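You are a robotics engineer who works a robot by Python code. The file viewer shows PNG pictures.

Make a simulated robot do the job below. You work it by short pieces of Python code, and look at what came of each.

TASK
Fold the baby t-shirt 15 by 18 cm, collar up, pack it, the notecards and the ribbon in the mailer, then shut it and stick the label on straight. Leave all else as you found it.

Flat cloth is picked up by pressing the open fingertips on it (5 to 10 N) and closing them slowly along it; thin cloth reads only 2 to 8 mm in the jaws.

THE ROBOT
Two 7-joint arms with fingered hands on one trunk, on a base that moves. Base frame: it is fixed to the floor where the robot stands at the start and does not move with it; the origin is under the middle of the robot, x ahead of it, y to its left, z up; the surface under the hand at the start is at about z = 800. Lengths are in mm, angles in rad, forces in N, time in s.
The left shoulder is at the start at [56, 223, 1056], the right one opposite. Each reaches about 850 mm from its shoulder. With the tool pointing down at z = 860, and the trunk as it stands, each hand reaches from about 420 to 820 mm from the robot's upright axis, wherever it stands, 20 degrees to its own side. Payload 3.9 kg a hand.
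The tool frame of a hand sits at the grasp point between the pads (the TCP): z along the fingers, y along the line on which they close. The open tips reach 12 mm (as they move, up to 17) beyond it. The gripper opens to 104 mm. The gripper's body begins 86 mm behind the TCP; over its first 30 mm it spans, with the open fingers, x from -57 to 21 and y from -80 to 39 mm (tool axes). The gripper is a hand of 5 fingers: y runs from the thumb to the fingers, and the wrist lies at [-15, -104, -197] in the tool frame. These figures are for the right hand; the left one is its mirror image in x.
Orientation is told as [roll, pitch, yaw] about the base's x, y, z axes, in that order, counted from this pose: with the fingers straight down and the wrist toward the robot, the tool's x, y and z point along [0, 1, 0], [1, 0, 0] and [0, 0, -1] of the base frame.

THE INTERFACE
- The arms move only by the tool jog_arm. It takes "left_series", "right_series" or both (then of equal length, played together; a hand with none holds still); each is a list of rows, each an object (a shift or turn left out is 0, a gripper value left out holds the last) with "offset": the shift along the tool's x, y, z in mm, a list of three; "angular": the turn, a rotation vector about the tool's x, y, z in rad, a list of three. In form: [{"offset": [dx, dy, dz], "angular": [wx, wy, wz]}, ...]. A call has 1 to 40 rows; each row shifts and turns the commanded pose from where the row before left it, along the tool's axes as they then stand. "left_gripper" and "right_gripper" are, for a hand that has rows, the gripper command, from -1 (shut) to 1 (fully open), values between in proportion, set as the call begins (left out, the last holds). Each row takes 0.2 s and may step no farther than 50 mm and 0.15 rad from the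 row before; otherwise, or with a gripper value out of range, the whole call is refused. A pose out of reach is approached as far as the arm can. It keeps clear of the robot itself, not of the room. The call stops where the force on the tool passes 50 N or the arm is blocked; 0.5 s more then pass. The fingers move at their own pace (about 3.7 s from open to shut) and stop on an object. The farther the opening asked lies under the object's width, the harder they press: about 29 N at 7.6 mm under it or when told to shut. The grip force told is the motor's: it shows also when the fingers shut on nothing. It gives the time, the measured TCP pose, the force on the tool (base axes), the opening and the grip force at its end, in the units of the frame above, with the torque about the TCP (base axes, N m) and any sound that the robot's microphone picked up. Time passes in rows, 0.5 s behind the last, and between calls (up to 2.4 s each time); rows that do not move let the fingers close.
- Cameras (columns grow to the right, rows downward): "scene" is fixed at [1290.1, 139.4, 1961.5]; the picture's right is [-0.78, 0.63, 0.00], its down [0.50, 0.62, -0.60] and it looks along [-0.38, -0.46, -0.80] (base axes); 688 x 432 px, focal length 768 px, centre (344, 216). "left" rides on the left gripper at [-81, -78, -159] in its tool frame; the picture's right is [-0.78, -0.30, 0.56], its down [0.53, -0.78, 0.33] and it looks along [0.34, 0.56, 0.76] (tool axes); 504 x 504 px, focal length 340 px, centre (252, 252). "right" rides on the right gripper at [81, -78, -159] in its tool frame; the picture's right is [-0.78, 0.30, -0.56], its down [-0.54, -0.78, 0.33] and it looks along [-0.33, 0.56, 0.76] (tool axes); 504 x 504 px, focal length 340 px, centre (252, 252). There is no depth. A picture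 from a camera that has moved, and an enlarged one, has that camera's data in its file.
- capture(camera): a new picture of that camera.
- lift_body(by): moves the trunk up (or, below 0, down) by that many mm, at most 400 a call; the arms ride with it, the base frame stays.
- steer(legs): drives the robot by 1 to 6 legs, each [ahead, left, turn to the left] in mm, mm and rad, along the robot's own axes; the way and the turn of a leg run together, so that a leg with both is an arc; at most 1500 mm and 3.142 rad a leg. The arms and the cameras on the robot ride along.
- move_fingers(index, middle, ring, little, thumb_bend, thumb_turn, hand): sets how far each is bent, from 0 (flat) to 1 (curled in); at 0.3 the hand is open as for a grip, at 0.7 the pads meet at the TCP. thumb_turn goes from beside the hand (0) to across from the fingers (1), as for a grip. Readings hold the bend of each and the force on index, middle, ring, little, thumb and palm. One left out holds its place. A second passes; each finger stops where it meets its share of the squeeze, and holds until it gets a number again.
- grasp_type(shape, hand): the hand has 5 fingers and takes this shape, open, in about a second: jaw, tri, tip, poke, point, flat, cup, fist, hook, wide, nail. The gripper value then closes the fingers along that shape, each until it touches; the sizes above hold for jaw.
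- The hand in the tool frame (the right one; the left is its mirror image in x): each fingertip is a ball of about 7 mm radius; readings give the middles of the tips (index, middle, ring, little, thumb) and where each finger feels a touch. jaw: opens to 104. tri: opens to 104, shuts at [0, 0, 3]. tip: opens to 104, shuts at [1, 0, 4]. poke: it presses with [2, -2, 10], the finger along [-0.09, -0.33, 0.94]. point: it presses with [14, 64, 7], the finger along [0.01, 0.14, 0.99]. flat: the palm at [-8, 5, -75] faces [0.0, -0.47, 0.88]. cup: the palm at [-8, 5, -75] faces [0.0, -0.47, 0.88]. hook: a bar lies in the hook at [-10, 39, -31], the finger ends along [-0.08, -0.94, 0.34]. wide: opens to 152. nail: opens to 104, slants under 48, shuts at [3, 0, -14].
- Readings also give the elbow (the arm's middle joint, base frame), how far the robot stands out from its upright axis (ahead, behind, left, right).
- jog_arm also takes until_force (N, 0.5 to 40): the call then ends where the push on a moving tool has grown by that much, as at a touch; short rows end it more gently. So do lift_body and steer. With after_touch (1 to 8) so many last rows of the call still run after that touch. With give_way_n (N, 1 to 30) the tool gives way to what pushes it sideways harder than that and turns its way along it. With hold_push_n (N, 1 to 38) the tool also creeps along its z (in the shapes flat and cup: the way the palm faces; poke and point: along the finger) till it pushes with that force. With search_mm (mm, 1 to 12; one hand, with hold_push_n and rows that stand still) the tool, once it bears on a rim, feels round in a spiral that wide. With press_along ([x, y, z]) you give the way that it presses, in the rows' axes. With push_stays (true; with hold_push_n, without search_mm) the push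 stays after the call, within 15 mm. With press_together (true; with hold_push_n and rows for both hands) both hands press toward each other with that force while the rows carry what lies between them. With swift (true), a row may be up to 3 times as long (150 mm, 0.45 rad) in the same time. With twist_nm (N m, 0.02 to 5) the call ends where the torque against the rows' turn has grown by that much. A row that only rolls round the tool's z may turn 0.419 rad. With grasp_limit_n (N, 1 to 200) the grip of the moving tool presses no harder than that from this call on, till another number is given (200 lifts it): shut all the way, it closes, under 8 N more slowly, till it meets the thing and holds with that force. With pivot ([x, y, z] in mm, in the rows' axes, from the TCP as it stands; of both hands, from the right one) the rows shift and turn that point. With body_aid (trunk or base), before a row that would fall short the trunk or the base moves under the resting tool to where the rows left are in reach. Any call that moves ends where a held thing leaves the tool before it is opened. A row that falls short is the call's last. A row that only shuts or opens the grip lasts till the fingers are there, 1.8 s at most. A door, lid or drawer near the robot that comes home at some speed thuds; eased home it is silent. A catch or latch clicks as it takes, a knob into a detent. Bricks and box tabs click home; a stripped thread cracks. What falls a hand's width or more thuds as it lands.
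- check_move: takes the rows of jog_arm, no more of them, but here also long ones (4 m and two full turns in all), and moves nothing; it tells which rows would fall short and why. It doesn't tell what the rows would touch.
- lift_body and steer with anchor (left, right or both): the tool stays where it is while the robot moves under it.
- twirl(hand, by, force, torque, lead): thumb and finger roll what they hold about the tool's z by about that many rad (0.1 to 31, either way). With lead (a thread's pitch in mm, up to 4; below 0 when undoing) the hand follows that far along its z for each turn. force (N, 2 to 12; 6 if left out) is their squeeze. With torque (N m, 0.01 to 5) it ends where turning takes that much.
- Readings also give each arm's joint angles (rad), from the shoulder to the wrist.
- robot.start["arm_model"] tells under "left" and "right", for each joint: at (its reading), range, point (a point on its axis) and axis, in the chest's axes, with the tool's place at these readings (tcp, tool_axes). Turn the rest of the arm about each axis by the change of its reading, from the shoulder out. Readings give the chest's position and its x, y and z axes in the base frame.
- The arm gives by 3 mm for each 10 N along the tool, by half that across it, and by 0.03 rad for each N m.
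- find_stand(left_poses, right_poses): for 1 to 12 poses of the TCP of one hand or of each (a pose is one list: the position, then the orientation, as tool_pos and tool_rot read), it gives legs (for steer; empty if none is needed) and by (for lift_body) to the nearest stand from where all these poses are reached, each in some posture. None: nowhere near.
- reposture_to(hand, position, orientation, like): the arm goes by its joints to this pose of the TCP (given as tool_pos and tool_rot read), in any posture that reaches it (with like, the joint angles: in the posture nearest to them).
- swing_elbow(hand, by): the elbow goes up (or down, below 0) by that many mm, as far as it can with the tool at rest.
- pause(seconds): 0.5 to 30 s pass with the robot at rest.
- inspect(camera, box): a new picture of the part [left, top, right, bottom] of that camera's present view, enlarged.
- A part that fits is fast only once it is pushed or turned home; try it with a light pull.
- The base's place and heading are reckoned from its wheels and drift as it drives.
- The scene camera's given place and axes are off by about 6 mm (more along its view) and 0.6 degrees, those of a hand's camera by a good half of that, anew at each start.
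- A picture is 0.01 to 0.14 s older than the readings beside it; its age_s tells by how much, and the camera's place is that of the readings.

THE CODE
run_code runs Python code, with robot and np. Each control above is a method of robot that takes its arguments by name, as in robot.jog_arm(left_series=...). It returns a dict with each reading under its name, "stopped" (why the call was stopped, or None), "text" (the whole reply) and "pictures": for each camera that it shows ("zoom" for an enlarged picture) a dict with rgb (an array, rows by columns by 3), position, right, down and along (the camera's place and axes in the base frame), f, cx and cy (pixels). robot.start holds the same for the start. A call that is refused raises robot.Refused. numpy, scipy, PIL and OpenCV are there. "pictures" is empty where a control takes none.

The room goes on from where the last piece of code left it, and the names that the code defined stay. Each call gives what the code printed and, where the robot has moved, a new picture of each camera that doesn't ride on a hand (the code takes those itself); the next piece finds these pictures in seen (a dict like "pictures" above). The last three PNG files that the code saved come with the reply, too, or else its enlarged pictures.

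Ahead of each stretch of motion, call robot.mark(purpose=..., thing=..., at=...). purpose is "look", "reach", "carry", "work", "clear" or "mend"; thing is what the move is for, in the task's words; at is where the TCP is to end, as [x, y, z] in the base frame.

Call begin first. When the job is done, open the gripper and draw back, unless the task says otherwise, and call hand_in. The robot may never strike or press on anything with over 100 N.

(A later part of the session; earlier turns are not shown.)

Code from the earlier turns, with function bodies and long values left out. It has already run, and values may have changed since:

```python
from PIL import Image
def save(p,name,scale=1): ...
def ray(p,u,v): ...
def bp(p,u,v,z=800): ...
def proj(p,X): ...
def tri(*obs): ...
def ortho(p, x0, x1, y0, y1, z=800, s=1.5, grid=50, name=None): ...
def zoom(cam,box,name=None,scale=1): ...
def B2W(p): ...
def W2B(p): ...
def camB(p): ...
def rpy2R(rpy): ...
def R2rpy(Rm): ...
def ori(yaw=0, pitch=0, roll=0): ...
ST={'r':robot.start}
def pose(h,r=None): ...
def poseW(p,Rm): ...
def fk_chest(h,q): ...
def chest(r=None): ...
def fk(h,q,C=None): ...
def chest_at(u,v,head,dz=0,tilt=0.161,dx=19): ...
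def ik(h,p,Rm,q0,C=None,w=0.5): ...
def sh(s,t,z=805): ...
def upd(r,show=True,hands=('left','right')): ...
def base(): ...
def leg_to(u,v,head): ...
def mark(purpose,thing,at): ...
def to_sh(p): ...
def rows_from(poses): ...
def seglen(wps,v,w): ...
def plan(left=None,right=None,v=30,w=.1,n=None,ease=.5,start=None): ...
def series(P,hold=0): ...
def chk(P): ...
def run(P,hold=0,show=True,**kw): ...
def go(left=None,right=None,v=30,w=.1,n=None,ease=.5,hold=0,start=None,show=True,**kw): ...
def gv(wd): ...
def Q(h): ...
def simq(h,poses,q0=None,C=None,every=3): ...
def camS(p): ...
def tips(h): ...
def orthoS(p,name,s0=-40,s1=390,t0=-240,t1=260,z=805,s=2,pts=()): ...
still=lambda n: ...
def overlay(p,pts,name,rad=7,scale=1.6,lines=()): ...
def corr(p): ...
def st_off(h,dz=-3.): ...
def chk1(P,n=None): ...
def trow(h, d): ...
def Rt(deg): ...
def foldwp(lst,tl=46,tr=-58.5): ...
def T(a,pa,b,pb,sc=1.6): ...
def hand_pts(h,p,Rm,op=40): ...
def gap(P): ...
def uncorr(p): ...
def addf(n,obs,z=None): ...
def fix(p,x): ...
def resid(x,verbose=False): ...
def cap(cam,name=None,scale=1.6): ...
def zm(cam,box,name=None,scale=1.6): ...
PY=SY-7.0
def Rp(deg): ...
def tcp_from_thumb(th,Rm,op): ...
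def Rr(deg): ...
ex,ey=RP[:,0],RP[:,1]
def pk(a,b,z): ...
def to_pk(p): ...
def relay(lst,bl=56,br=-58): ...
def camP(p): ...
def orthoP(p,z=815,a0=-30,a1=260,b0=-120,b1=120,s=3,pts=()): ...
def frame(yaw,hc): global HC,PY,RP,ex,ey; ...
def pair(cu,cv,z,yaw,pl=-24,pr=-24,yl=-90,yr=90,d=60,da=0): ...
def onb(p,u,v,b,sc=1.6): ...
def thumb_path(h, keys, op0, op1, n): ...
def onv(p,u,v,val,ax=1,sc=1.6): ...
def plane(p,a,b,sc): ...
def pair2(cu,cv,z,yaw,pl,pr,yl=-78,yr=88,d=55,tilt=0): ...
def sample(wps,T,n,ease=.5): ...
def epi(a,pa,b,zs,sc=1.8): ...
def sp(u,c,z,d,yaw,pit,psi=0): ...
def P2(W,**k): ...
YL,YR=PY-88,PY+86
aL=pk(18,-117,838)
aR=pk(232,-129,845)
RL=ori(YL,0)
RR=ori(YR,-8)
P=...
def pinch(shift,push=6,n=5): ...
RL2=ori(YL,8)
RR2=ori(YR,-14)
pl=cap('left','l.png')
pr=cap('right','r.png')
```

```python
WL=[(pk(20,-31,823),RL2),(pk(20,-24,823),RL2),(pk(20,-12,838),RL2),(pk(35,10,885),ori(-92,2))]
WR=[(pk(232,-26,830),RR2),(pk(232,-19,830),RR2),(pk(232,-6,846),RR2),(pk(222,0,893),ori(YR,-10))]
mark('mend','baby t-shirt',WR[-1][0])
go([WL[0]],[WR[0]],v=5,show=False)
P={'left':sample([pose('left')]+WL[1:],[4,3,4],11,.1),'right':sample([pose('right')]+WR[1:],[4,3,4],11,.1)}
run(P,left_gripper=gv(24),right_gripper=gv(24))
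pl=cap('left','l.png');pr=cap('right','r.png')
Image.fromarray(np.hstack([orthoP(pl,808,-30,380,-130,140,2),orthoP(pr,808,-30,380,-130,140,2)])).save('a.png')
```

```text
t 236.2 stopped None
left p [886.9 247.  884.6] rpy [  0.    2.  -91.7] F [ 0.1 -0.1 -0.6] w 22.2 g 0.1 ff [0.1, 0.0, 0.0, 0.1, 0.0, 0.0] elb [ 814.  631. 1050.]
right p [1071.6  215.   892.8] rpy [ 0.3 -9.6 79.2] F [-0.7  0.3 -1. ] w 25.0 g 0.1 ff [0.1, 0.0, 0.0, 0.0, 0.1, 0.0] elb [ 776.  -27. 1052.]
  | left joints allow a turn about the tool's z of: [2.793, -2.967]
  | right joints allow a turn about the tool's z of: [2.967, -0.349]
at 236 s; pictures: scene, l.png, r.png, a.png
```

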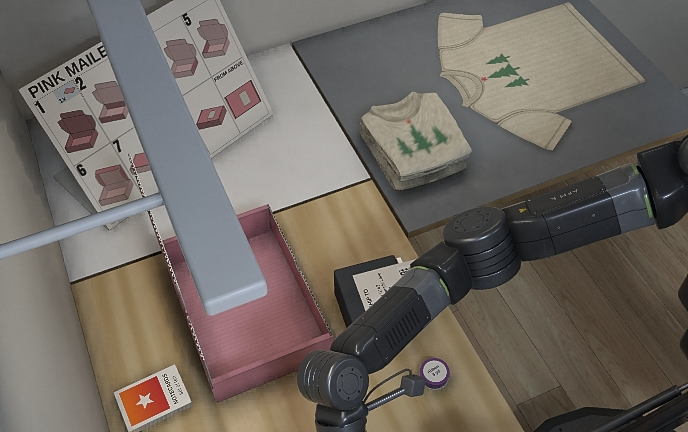

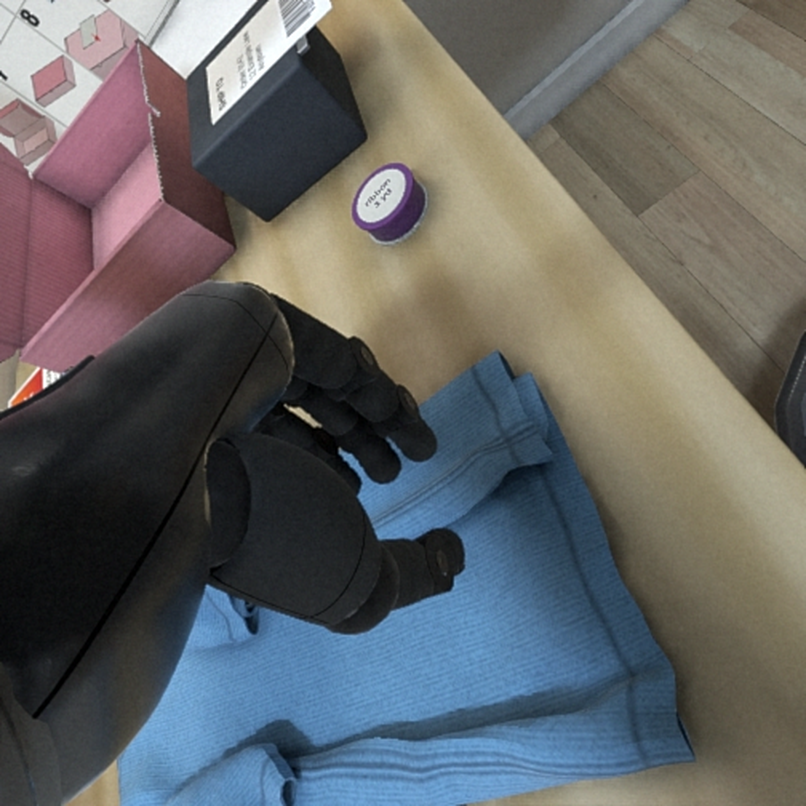

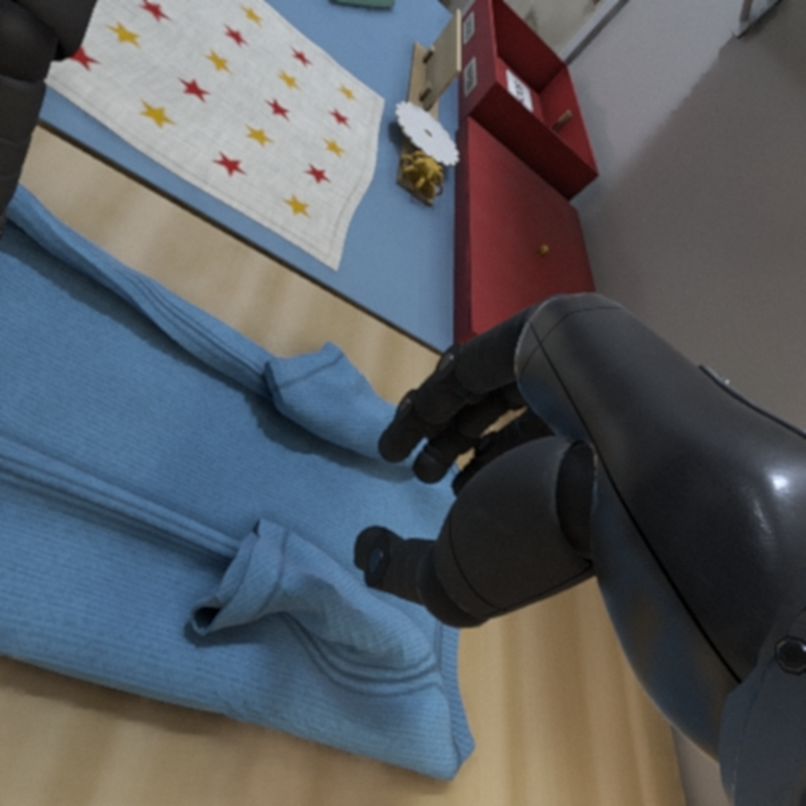

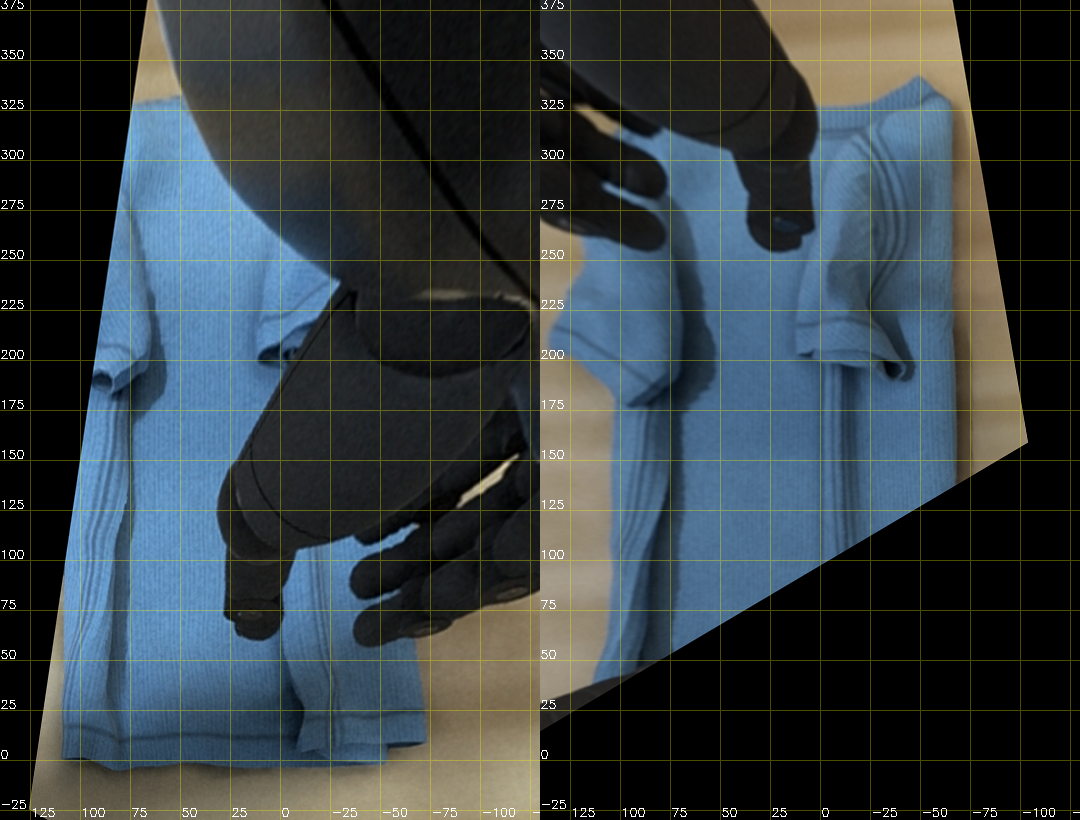

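```python
RL=ori(PY-86,-8);RR=ori(PY+86,0)
aL=pk(230,112,850);aR=pk(20,97,845)
P=plan([(pk(85,105,900),ori(-92,-2)),(pk(170,130,890),ori(-92,-6)),(aL,RL)],[(pk(160,-15,905),ori(79,-7)),(pk(65,15,890),ori(79,-3)),(aR,RR)],v=26,w=.11)
print(len(P['left']),gap(P)); simq('left',P['left']);simq('right',P['right'])
if chk1(P) and gap(P).min()>20:
    mark('mend','baby t-shirt',aL)
    run(P)
    pl=cap('left','l.png');pr=cap('right','r.png')
    Image.fromarray(np.hstack([orthoP(pl,812,-30,380,-90,170,2,tips('left')),orthoP(pr,808,-30,380,-90,170,2,tips('right'))])).save('a.png')
```

```text
14 [ 72.  83.  80.  65.  44.  30.  30.  29.  41.  63.  87. 103.  94.  86.]
left 0 [887. 247. 885.] [ 1.19  0.59 -1.28  1.87  1.41 -1.13 -0.29] 0.0 0.0 elb [ 816.  632. 1049.] wr [ 905.  344. 1085.]
left 3 [915. 306. 896.] [ 1.18  0.74 -1.21  1.85  1.57 -1.13 -0.5 ] 0.0 0.0 elb [ 794.  677. 1058.] wr [ 934.  410. 1093.]
left 6 [975. 343. 899.] [ 1.17  0.75 -1.14  1.62  1.72 -1.17 -0.78] 0.0 0.0 elb [ 792.  681. 1058.] wr [ 994.  458. 1090.]
left 9 [1048.  349.  886.] [ 1.2   0.61 -1.1   1.22  1.81 -1.23 -1.06] 0.0 0.0 elb [ 815.  640. 1054.] wr [1068.  474. 1070.]
left 12 [1086.  331.  858.] [ 1.22  0.44 -1.09  0.9   1.83 -1.26 -1.24] 0.0 0.0 elb [ 833.  589. 1050.] wr [1107.  461. 1039.]
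left 13 [1092.  325.  850.] [ 1.22  0.4  -1.09  0.83  1.83 -1.26 -1.28] 0.0 0.0 elb [ 836.  576. 1049.] wr [1114.  455. 1031.]
right 0 [1072.  215.  893.] [ 1.24  0.19 -1.    0.86  1.67 -1.23 -1.07] 0.0 0.0 elb [ 778.  -26. 1052.] wr [1062.   79. 1070.]
right 3 [1042.  208.  903.] [ 1.21  0.3  -1.02  1.1   1.64 -1.22 -0.92] 0.0 0.0 elb [ 763.  -58. 1044.] wr [1032.   76. 1083.]
right 6 [978. 214. 903.] [ 1.14  0.43 -1.06  1.47  1.55 -1.19 -0.68] 0.0 0.0 elb [ 738.  -97. 1031.] wr [ 969.   90. 1089.]
right 9 [907. 261. 884.] [ 1.09  0.43 -1.15  1.74  1.37 -1.16 -0.38] 0.0 0.0 elb [ 730.  -95. 1015.] wr [ 901.  147. 1077.]
right 12 [884. 320. 853.] [ 1.06  0.29 -1.24  1.72  1.21 -1.14 -0.25] 0.0 0.0 elb [742. -53. 998.] wr [ 879.  213. 1050.]
right 13 [882. 335. 845.] [ 1.05  0.25 -1.26  1.69  1.18 -1.13 -0.23] 0.0 0.0 elb [745. -39. 995.] wr [ 878.  230. 1042.]
check: every row is in reach
t 239.8 stopped None
left p [1092.8  325.4  850. ] rpy [ -0.1  -8.  -93. ] F [-0.   0.1 -0.3] w 22.2 g 0.1 ff [0.1, 0.0, 0.0, 0.0, 0.0, 0.0] elb [ 834.  574. 1051.]
right p [882.5 335.7 845.2] rpy [-0.1 -0.3 79.3] F [-0.1 -0.1 -0.3] w 25.0 g 0.0 ff [0.0, 0.0, 0.0, 0.1, 0.0, 0.0] elb [ 746.  -42. 1000.]
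  | left joints allow a turn about the tool's z of: [0.349, -3.316]
  | right joints allow a turn about the tool's z of: [1.745, -2.618]
at 240 s; pictures: scene, l.png, r.png, a.png
```

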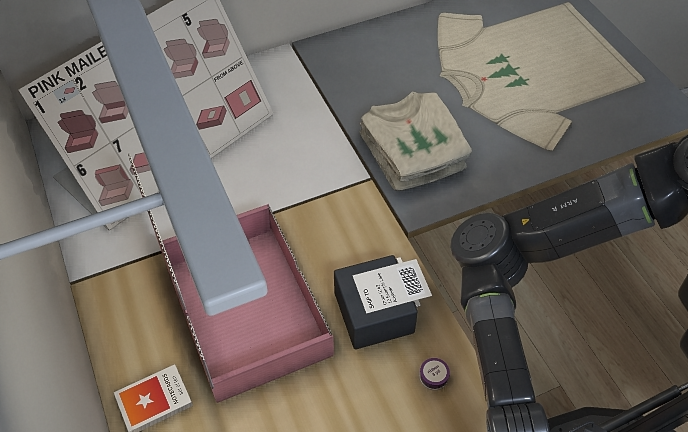

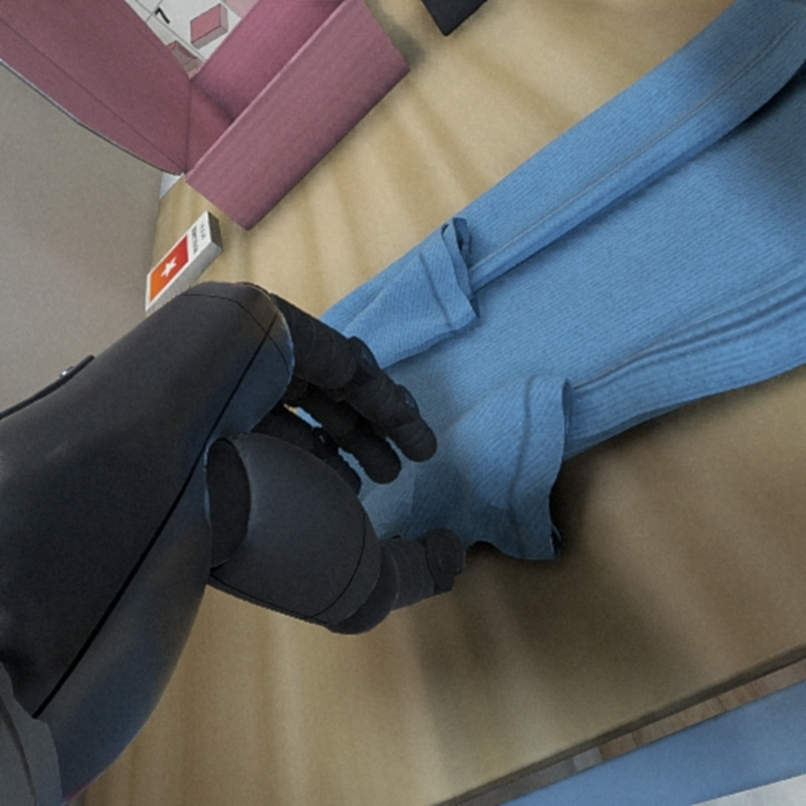

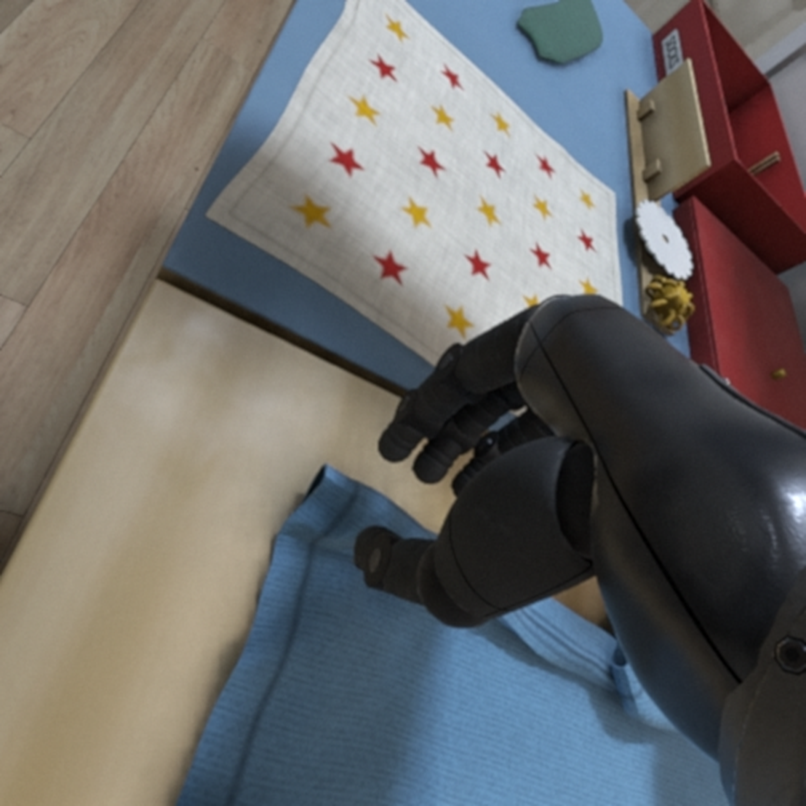

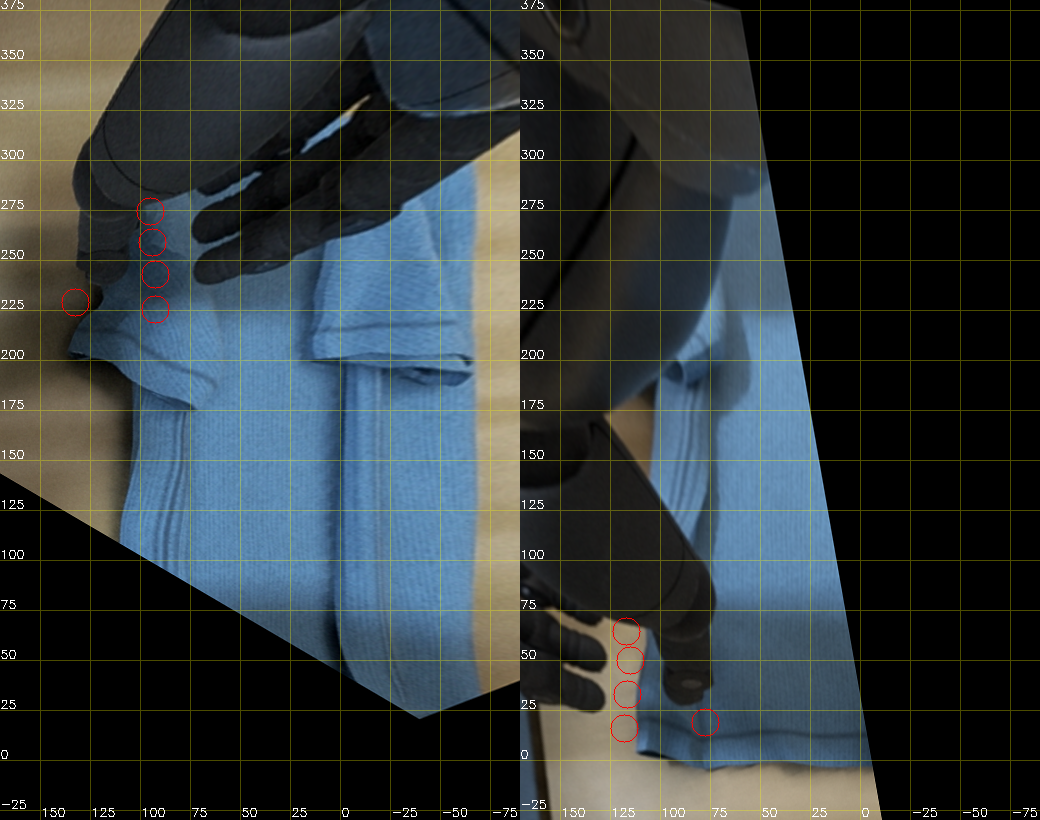

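```python
mark('mend','baby t-shirt',pk(234,100,815))
go([(pk(234,109,815.5),RL)],[(pk(19,103,813.5),RR)],v=8,right_gripper=gv(18))
pinch({'left':-ey*9,'right':-ey*6})
print(to_pk(pose('left')[0]),to_pk(pose('right')[0]))
go([(pk(234,92,836),RL),(pk(234,72,852),RL)],[(pk(19,90,832),RR),(pk(19,74,848),RR)],v=11,start={h:st_off(h,-2) for h in('left','right')})
pl=cap('left','l.png');pr=cap('right','r.png')
```

```text
t 241.3 stopped None
left p [1096.   321.7  815.6] rpy [ -0.2  -8.2 -92.5] F [-0.   0.1  0.5] w 22.1 g 0.1 ff [0.1, 0.0, 0.0, 0.0, 0.0, 0.0] elb [ 833.  556. 1038.]
right p [881.5 340.8 813.4] rpy [ 0.1  0.2 79.3] F [-0.4 -0.1  1.1] w 17.4 g 0.0 ff [0.0, 0.1, 0.0, 0.0, 0.1, 0.1] elb [740. -34. 986.]
  | left joints allow a turn about the tool's z of: [0.175, -3.316]
  | right joints allow a turn about the tool's z of: [1.92, -2.094]
t 242.5 stopped None
left p [1095.9  320.9  813.3] rpy [ -0.1  -8.1 -92.5] F [0.5 0.  2.3] w 26.9 g 9.8 ff [0.0, 0.0, 0.0, 0.0, 0.8, 0.0] elb [ 833.  553. 1038.]
right p [882.1 341.1 813.1] rpy [ 0.   0.2 79.3] F [-0.8  0.2  5.5] w 17.8 g 0.1 ff [0.0, 0.1, 0.0, 0.0, 0.1, 0.0] elb [740. -33. 986.]
  | left joints allow a turn about the tool's z of: [0.175, -3.316]
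  | right joints allow a turn about the tool's z of: [1.92, -1.92]
t 245.0 stopped None
left p [1094.7  311.5  811.7] rpy [ -0.2  -8.3 -92.6] F [-1.5  1.3  6.4] w 3.8 g 28.7 ff [0.0, 0.1, 0.1, 0.0, 0.0, 0.0] elb [ 834.  546. 1037.]
right p [881.3 334.7 812.7] rpy [ 0.   0.1 79.3] F [ 1.1 -0.7  6.7] w 0.0 g 29.0 ff [0.0, 0.0, 0.0, 0.0, 0.1, 0.0] elb [738. -39. 986.]
  | left joints allow a turn about the tool's z of: [0.175, -3.142]
  | right joints allow a turn about the tool's z of: [1.92, -2.094]
[233.8   98.42 811.7 ] [ 19.15  96.58 812.7 ]
t 246.9 stopped None
left p [1092.5  284.8  851.9] rpy [  0.3  -7.9 -92.5] F [ 0.3  0.2 -0.5] w 3.8 g 29.1 ff [0.1, 0.0, 0.1, 0.0, 0.0, 0.0] elb [ 838.  549. 1049.]
right p [878.4 311.8 848. ] rpy [ 0.1  0.2 79.3] F [-0.1 -0.5 -0.5] w 0.0 g 29.1 ff [0.1, 0.1, 0.1, 0.1, 0.0, 0.0] elb [ 738.  -62. 1001.]
  | left joints allow a turn about the tool's z of: [0.175, -3.142]
  | right joints allow a turn about the tool's z of: [1.745, -2.793]
at 247 s; pictures: scene, l.png, r.png
```

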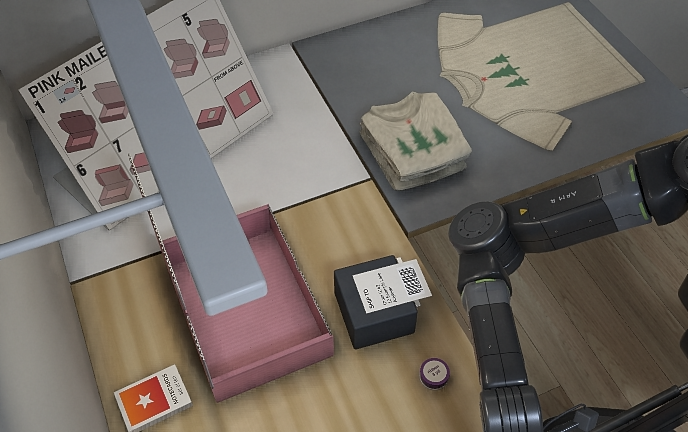

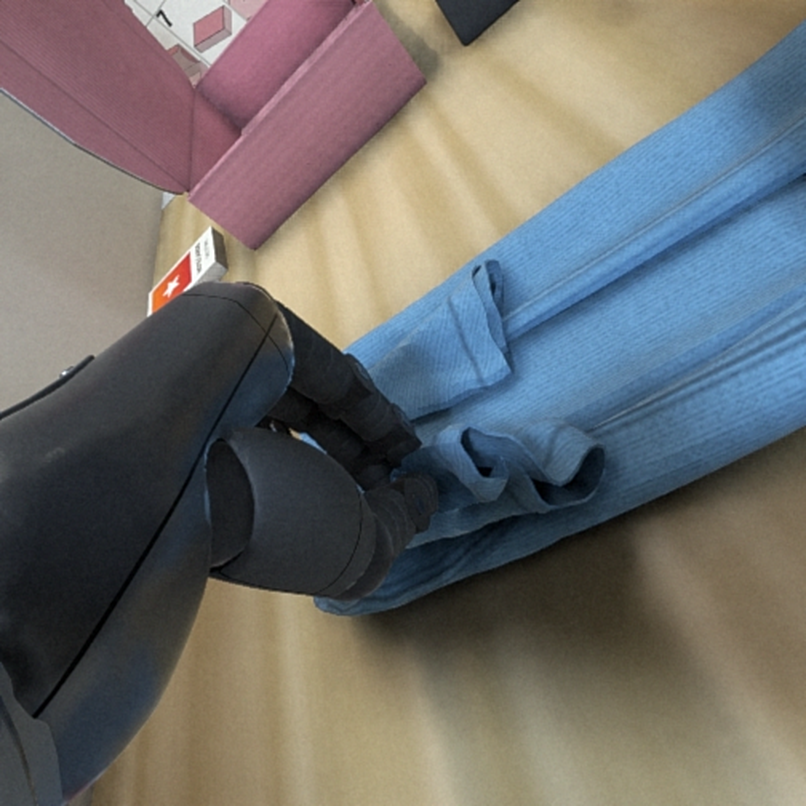

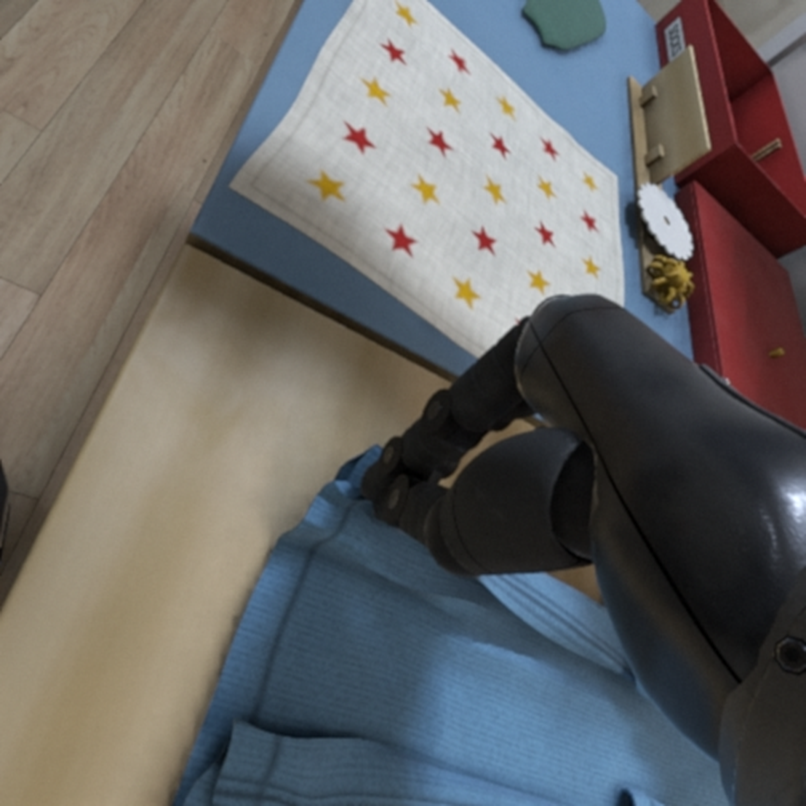

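```python
zr=zm('right',[140,230,330,420],'r.png',1.8)
Image.fromarray(np.hstack([orthoP(pl,810,-30,380,-90,170,2,tips('left')),orthoP(pr,808,-30,380,-90,170,2,tips('right'))])).save('a.png')
```

```text
at 247 s; pictures: r.png, a.png
```

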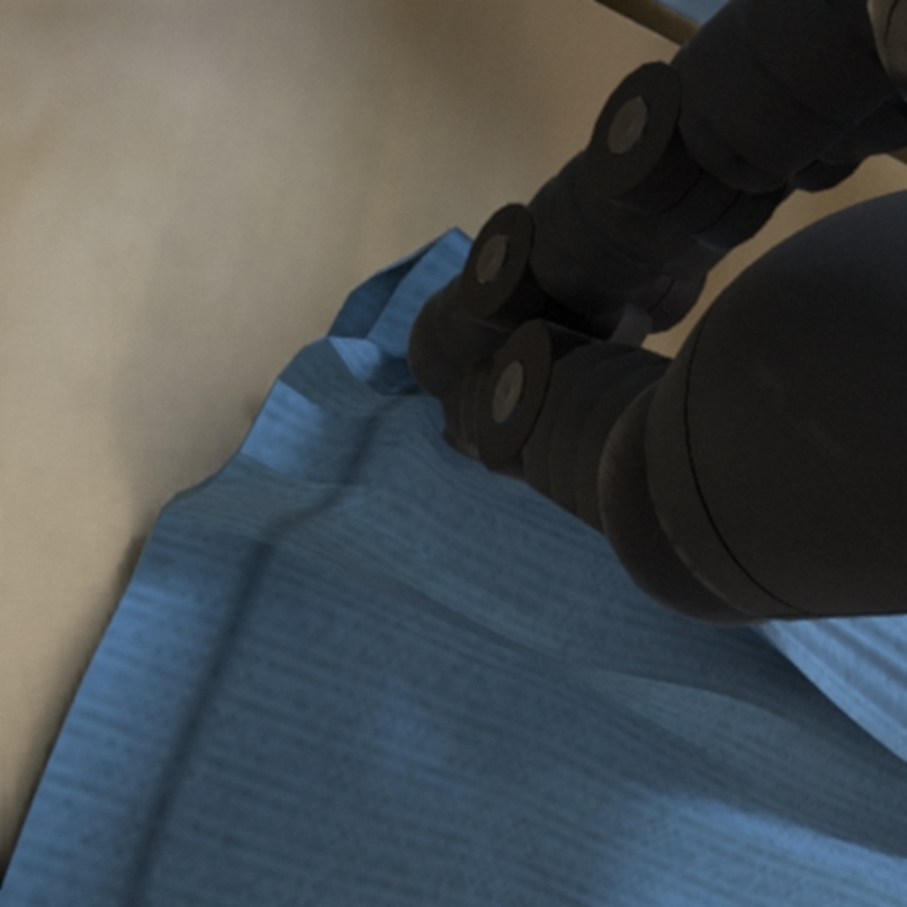

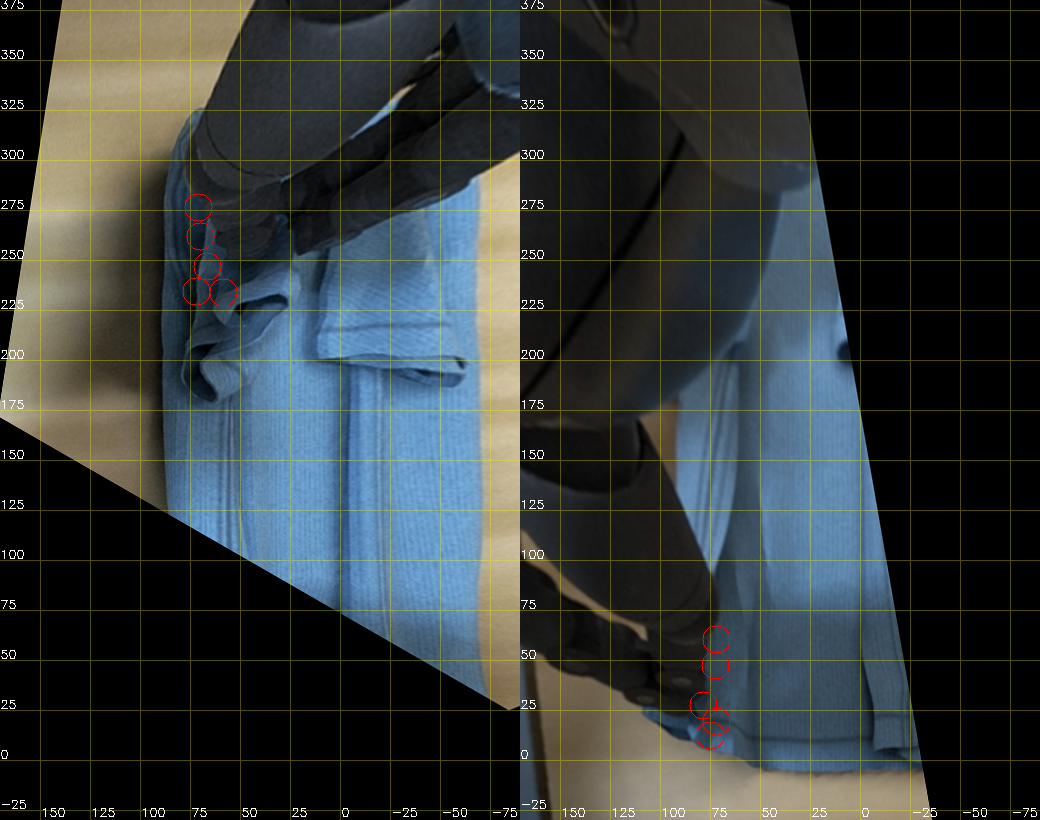

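```python
RL2=ori(PY-86,-14);RR2=ori(PY+86,8)
go([(pk(234,56,846),ori(PY-86,-11)),(pk(234,47,830),RL2)],[(pk(19,57,841),ori(PY+86,4)),(pk(19,47,824),RR2)],v=9,ease=.3)
pl=cap('left','l.png');pr=cap('right','r.png')
Image.fromarray(np.hstack([orthoP(pl,808,-30,380,-90,170,2,tips('left')),orthoP(pr,808,-30,380,-90,170,2,tips('right'))])).save('a.png')
```

```text
t 248.4 stopped None
left p [1088.4  260.8  829.5] rpy [  0.  -13.8 -92.9] F [ 0.2 -0.5 -0.2] w 1.0 g 28.7 ff [0.1, 0.1, 0.0, 0.0, 0.2, 0.1] elb [ 834.  531. 1031.]
right p [875.6 285.2 824.1] rpy [-0.1  7.9 79.3] F [ 0.2 -0.1  0.3] w 0.0 g 28.6 ff [0.0, 0.0, 0.0, 0.0, 0.0, 0.0] elb [ 741.  -63. 1005.]
  | left joints allow a turn about the tool's z of: [0.175, -3.142]
  | right joints allow a turn about the tool's z of: [2.967, -2.793]
at 249 s; pictures: scene, l.png, r.png, a.png
```

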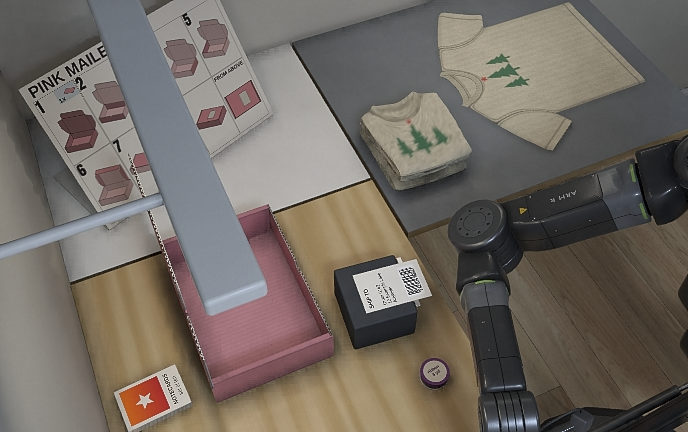

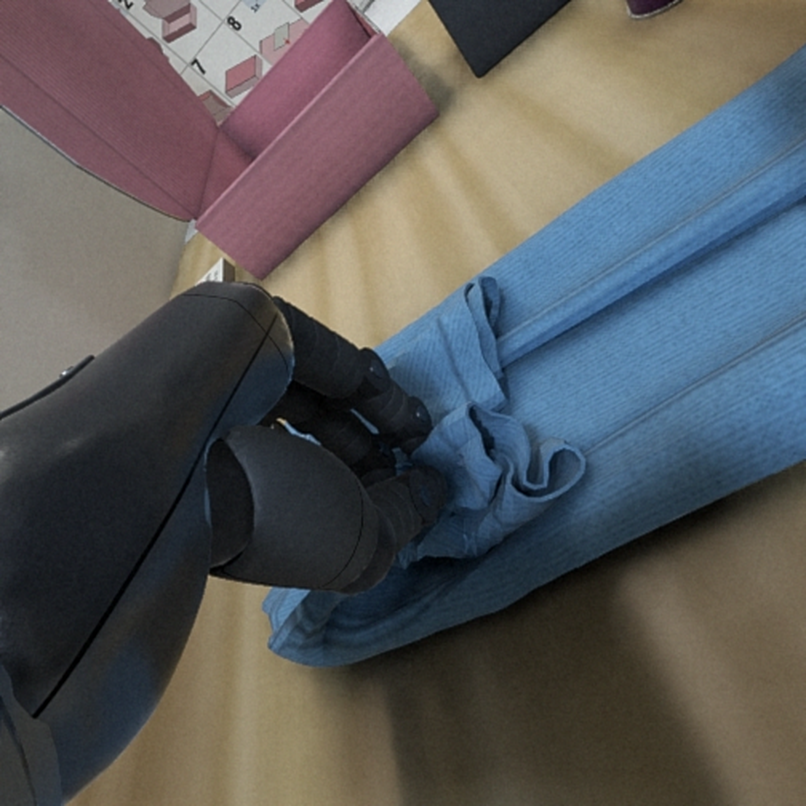

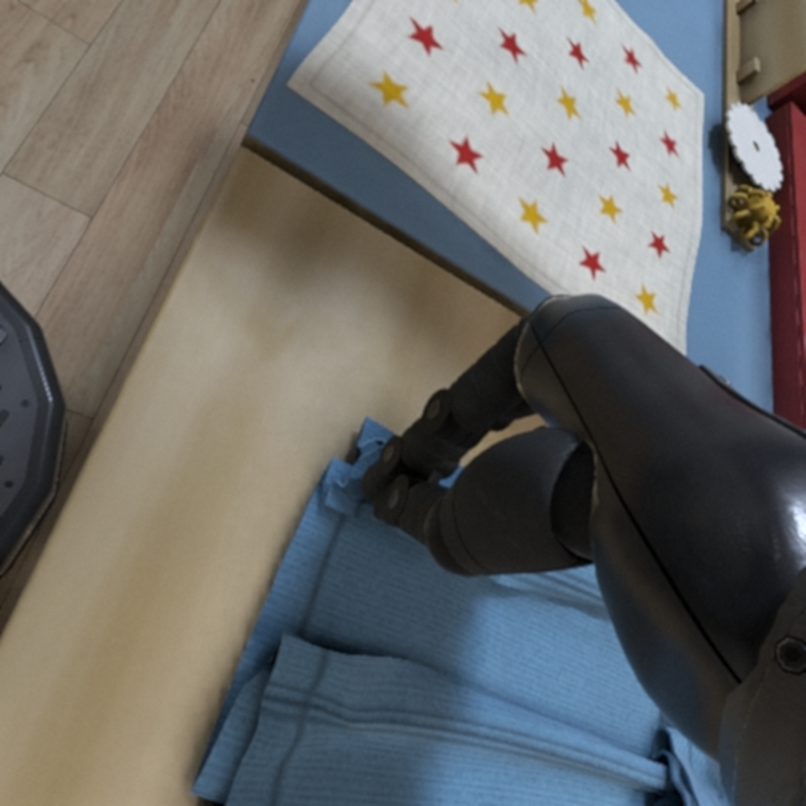

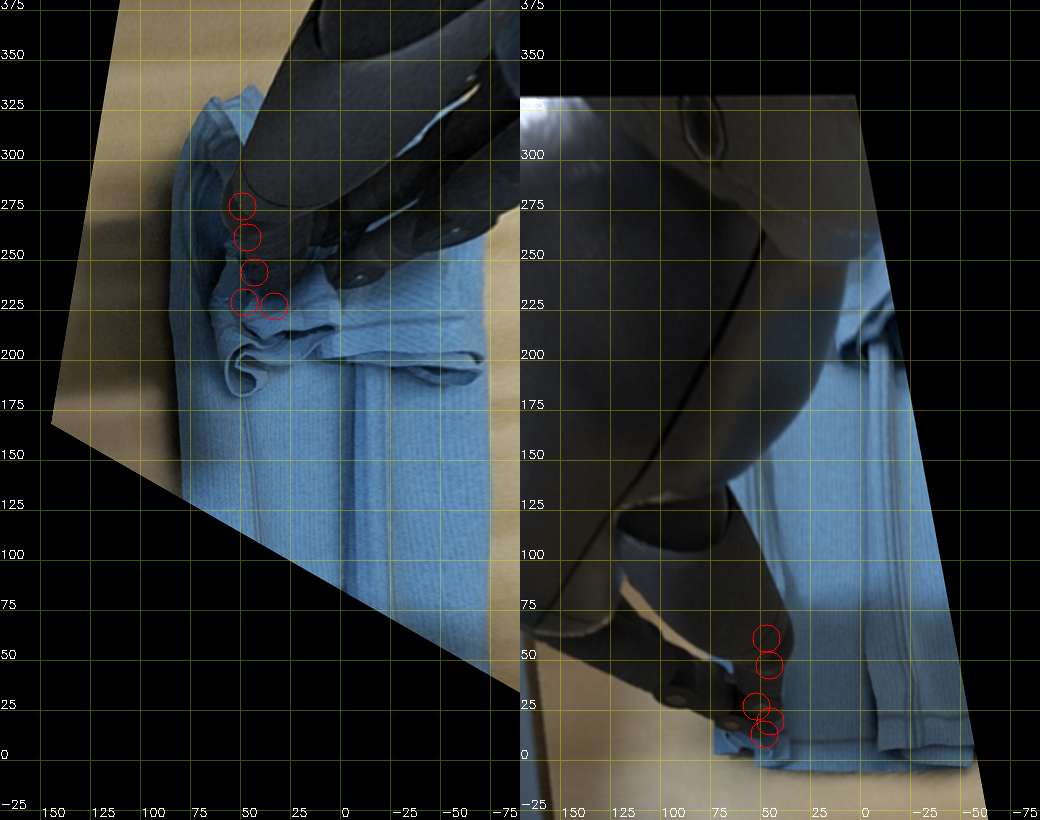

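```python
WL=[(pk(234,36,830),RL2),(pk(234,24,848),RL2),(pk(236,50,895),ori(PY-70,-10)),(pk(240,95,915),ori(PY-45,-4))]
WR=[(pk(19,40,824),RR2),(pk(19,29,840),RR2),(pk(50,-10,890),ori(PY+72,2)),(pk(130,-75,920),ori(PY+45,0))]
P={'left':sample([pose('left')]+WL,[4,3,4,4],15,.1),'right':sample([pose('right')]+WR,[4,3,4,4],15,.1)}
print(gap(P))
if chk1(P) and gap(P).min()>20:
    mark('mend','baby t-shirt',WL[-1][0])
    run(P,left_gripper=gv(26),right_gripper=gv(26))
    pl=cap('left','l.png');pr=cap('right','r.png')
    Image.fromarray(np.hstack([orthoP(pl,810,-30,380,-110,130,2.2),orthoP(pr,810,-30,380,-110,130,2.2)])).save('a.png')
```

```text
[ 77.  77.  76.  76.  75.  75.  74.  75.  72.  72.  77.  85.  87.  93. 105. 123.]
check: every row is in reach
t 252.7 stopped None
left p [1100.5  306.8  915.2] rpy [ -0.1  -4.2 -51.7] F [ 0.4 -0.3 -0.4] w 26.7 g 0.1 ff [0.1, 0.0, 0.0, 0.1, 0.0, 0.1] elb [ 826.  626. 1081.]
right p [971.5 152.3 918.8] rpy [ 0.5 -0.2 38.4] F [-0.3 -0.2 -0.2] w 26.2 g 0.1 ff [0.1, 0.0, 0.0, 0.0, 0.0, 0.0] elb [ 705. -148. 1043.]
  | left joints allow a turn about the tool's z of: [1.047, -2.618]
  | right joints allow a turn about the tool's z of: [2.793, -2.967]
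at 253 s; pictures: scene, l.png, r.png, a.png
```

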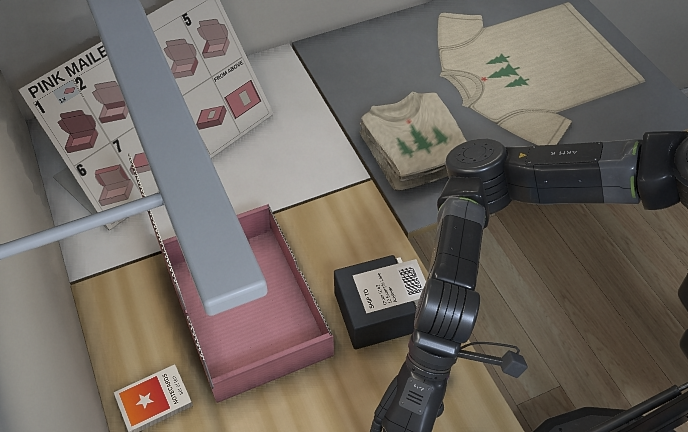

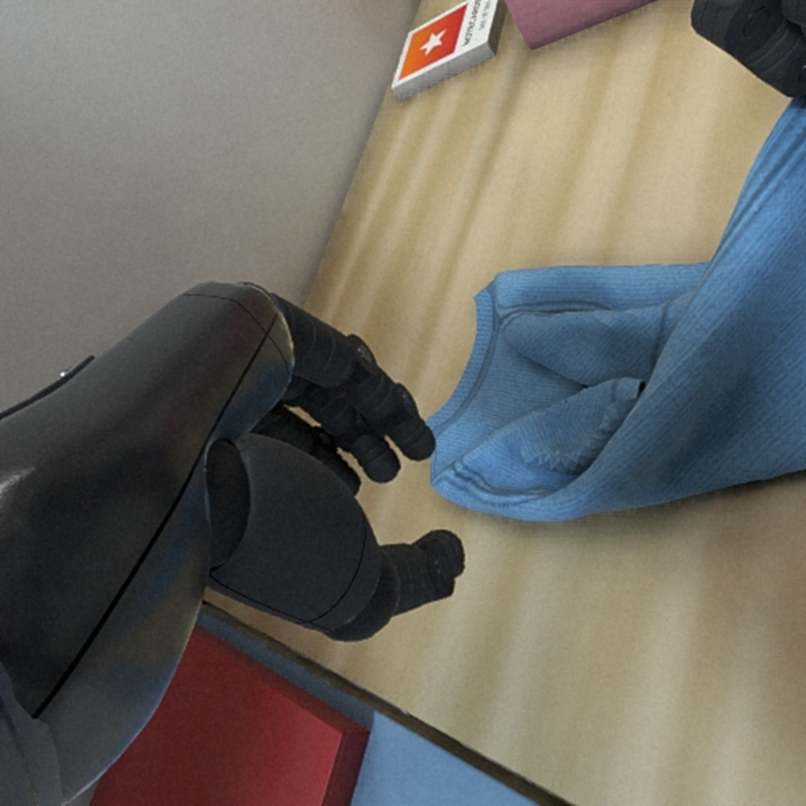

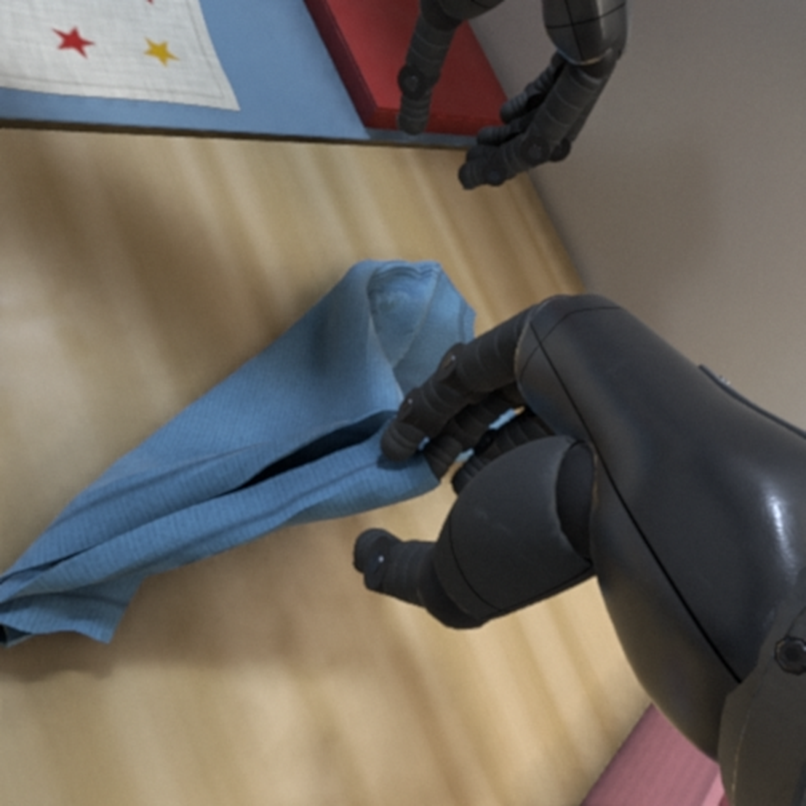

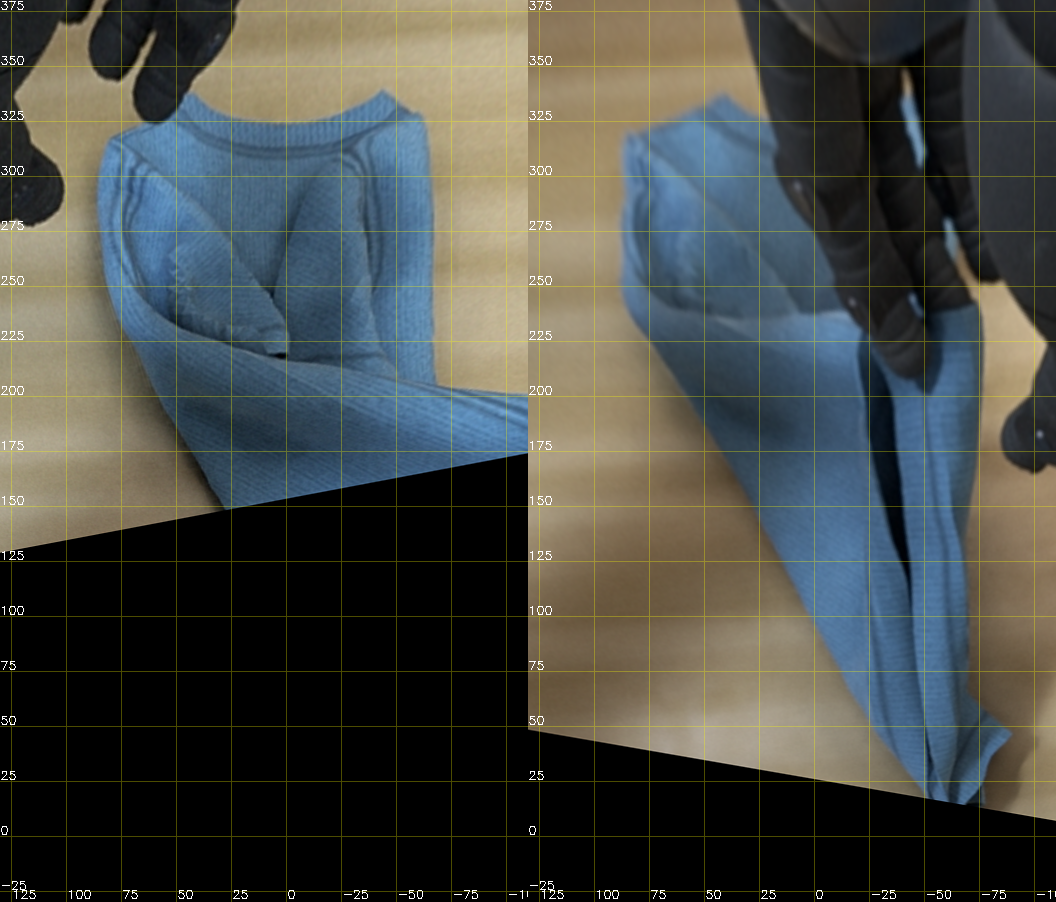

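```python
zr=zm('right',[200,200,360,360],'r.png',1.8)
zl=zm('left',[400,0,504,104],'l.png',1.8)
zs=zm('scene',[350,360,500,432],'a.png',1.6)
print(ST['r']['text'])
```

```text
clock: 252.7
left_tool_pos: [1142.4, 11.3, 915.2]
left_tool_rot: [-0.002, -0.073, -1.164]
left_contact_force: [0.3, -0.4, -0.4]
left_ft_torque: [0.01, 0.02, -0.02]
left_grip_width: 26.7
left_grip_force: 0.1
left_shape: jaw
left_bend: [0.6, 0.6, 0.6, 0.6, 0.59, 1.0]
left_finger forces: [0.1, 0.0, 0.0, 0.1, 0.0, 0.1]
left_fingertips: [[-6.3, 19.7, 4.3], [10.8, 20.5, 4.0], [28.0, 20.1, -0.3], [42.7, 23.6, -12.1], [0.1, -21.9, 2.5]]
left_joint angles: [1.309, 0.578, -1.239, 1.372, 1.318, -0.949, -0.049]
left_elbow: [960.0, 391.0, 1081.0]
right_tool_pos: [977.8, -104.5, 918.8]
right_tool_rot: [0.009, -0.004, 0.408]
right_contact_force: [-0.3, -0.1, -0.2]
right_ft_torque: [0.02, -0.05, 0.0]
right_grip_width: 26.2
right_grip_force: 0.1
right_shape: jaw
right_bend: [0.6, 0.6, 0.6, 0.6, 0.6, 1.0]
right_finger forces: [0.1, 0.0, 0.0, 0.0, 0.0, 0.0]
right_fingertips: [[5.8, 20.3, 3.8], [-11.2, 19.9, 4.0], [-26.9, 21.2, -0.3], [-43.5, 22.8, -12.0], [-0.3, -21.0, 2.2]]
right_joint angles: [1.143, 0.616, -1.084, 1.806, 1.077, -1.208, 0.264]
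right_elbow: [643.0, -326.0, 1043.0]
left joints allow a turn about the tool's z of: [1.047, -2.618]
right joints allow a turn about the tool's z of: [2.793, -2.967]
trunk travel left (down, up): [-279.0, 113.0]
robot x, y, heading: [539.6, 149.8, -0.39]
stands out: [680.0, 380.0, 460.0, 470.0]
chest position: [526.5, 151.3, 1163.2]
chest axes: [[0.9242, -0.3786, -0.0498], [0.379, 0.9254, 0.0], [0.0461, -0.0188, 0.9988]]
at 253 s; pictures: r.png, l.png, a.png
```

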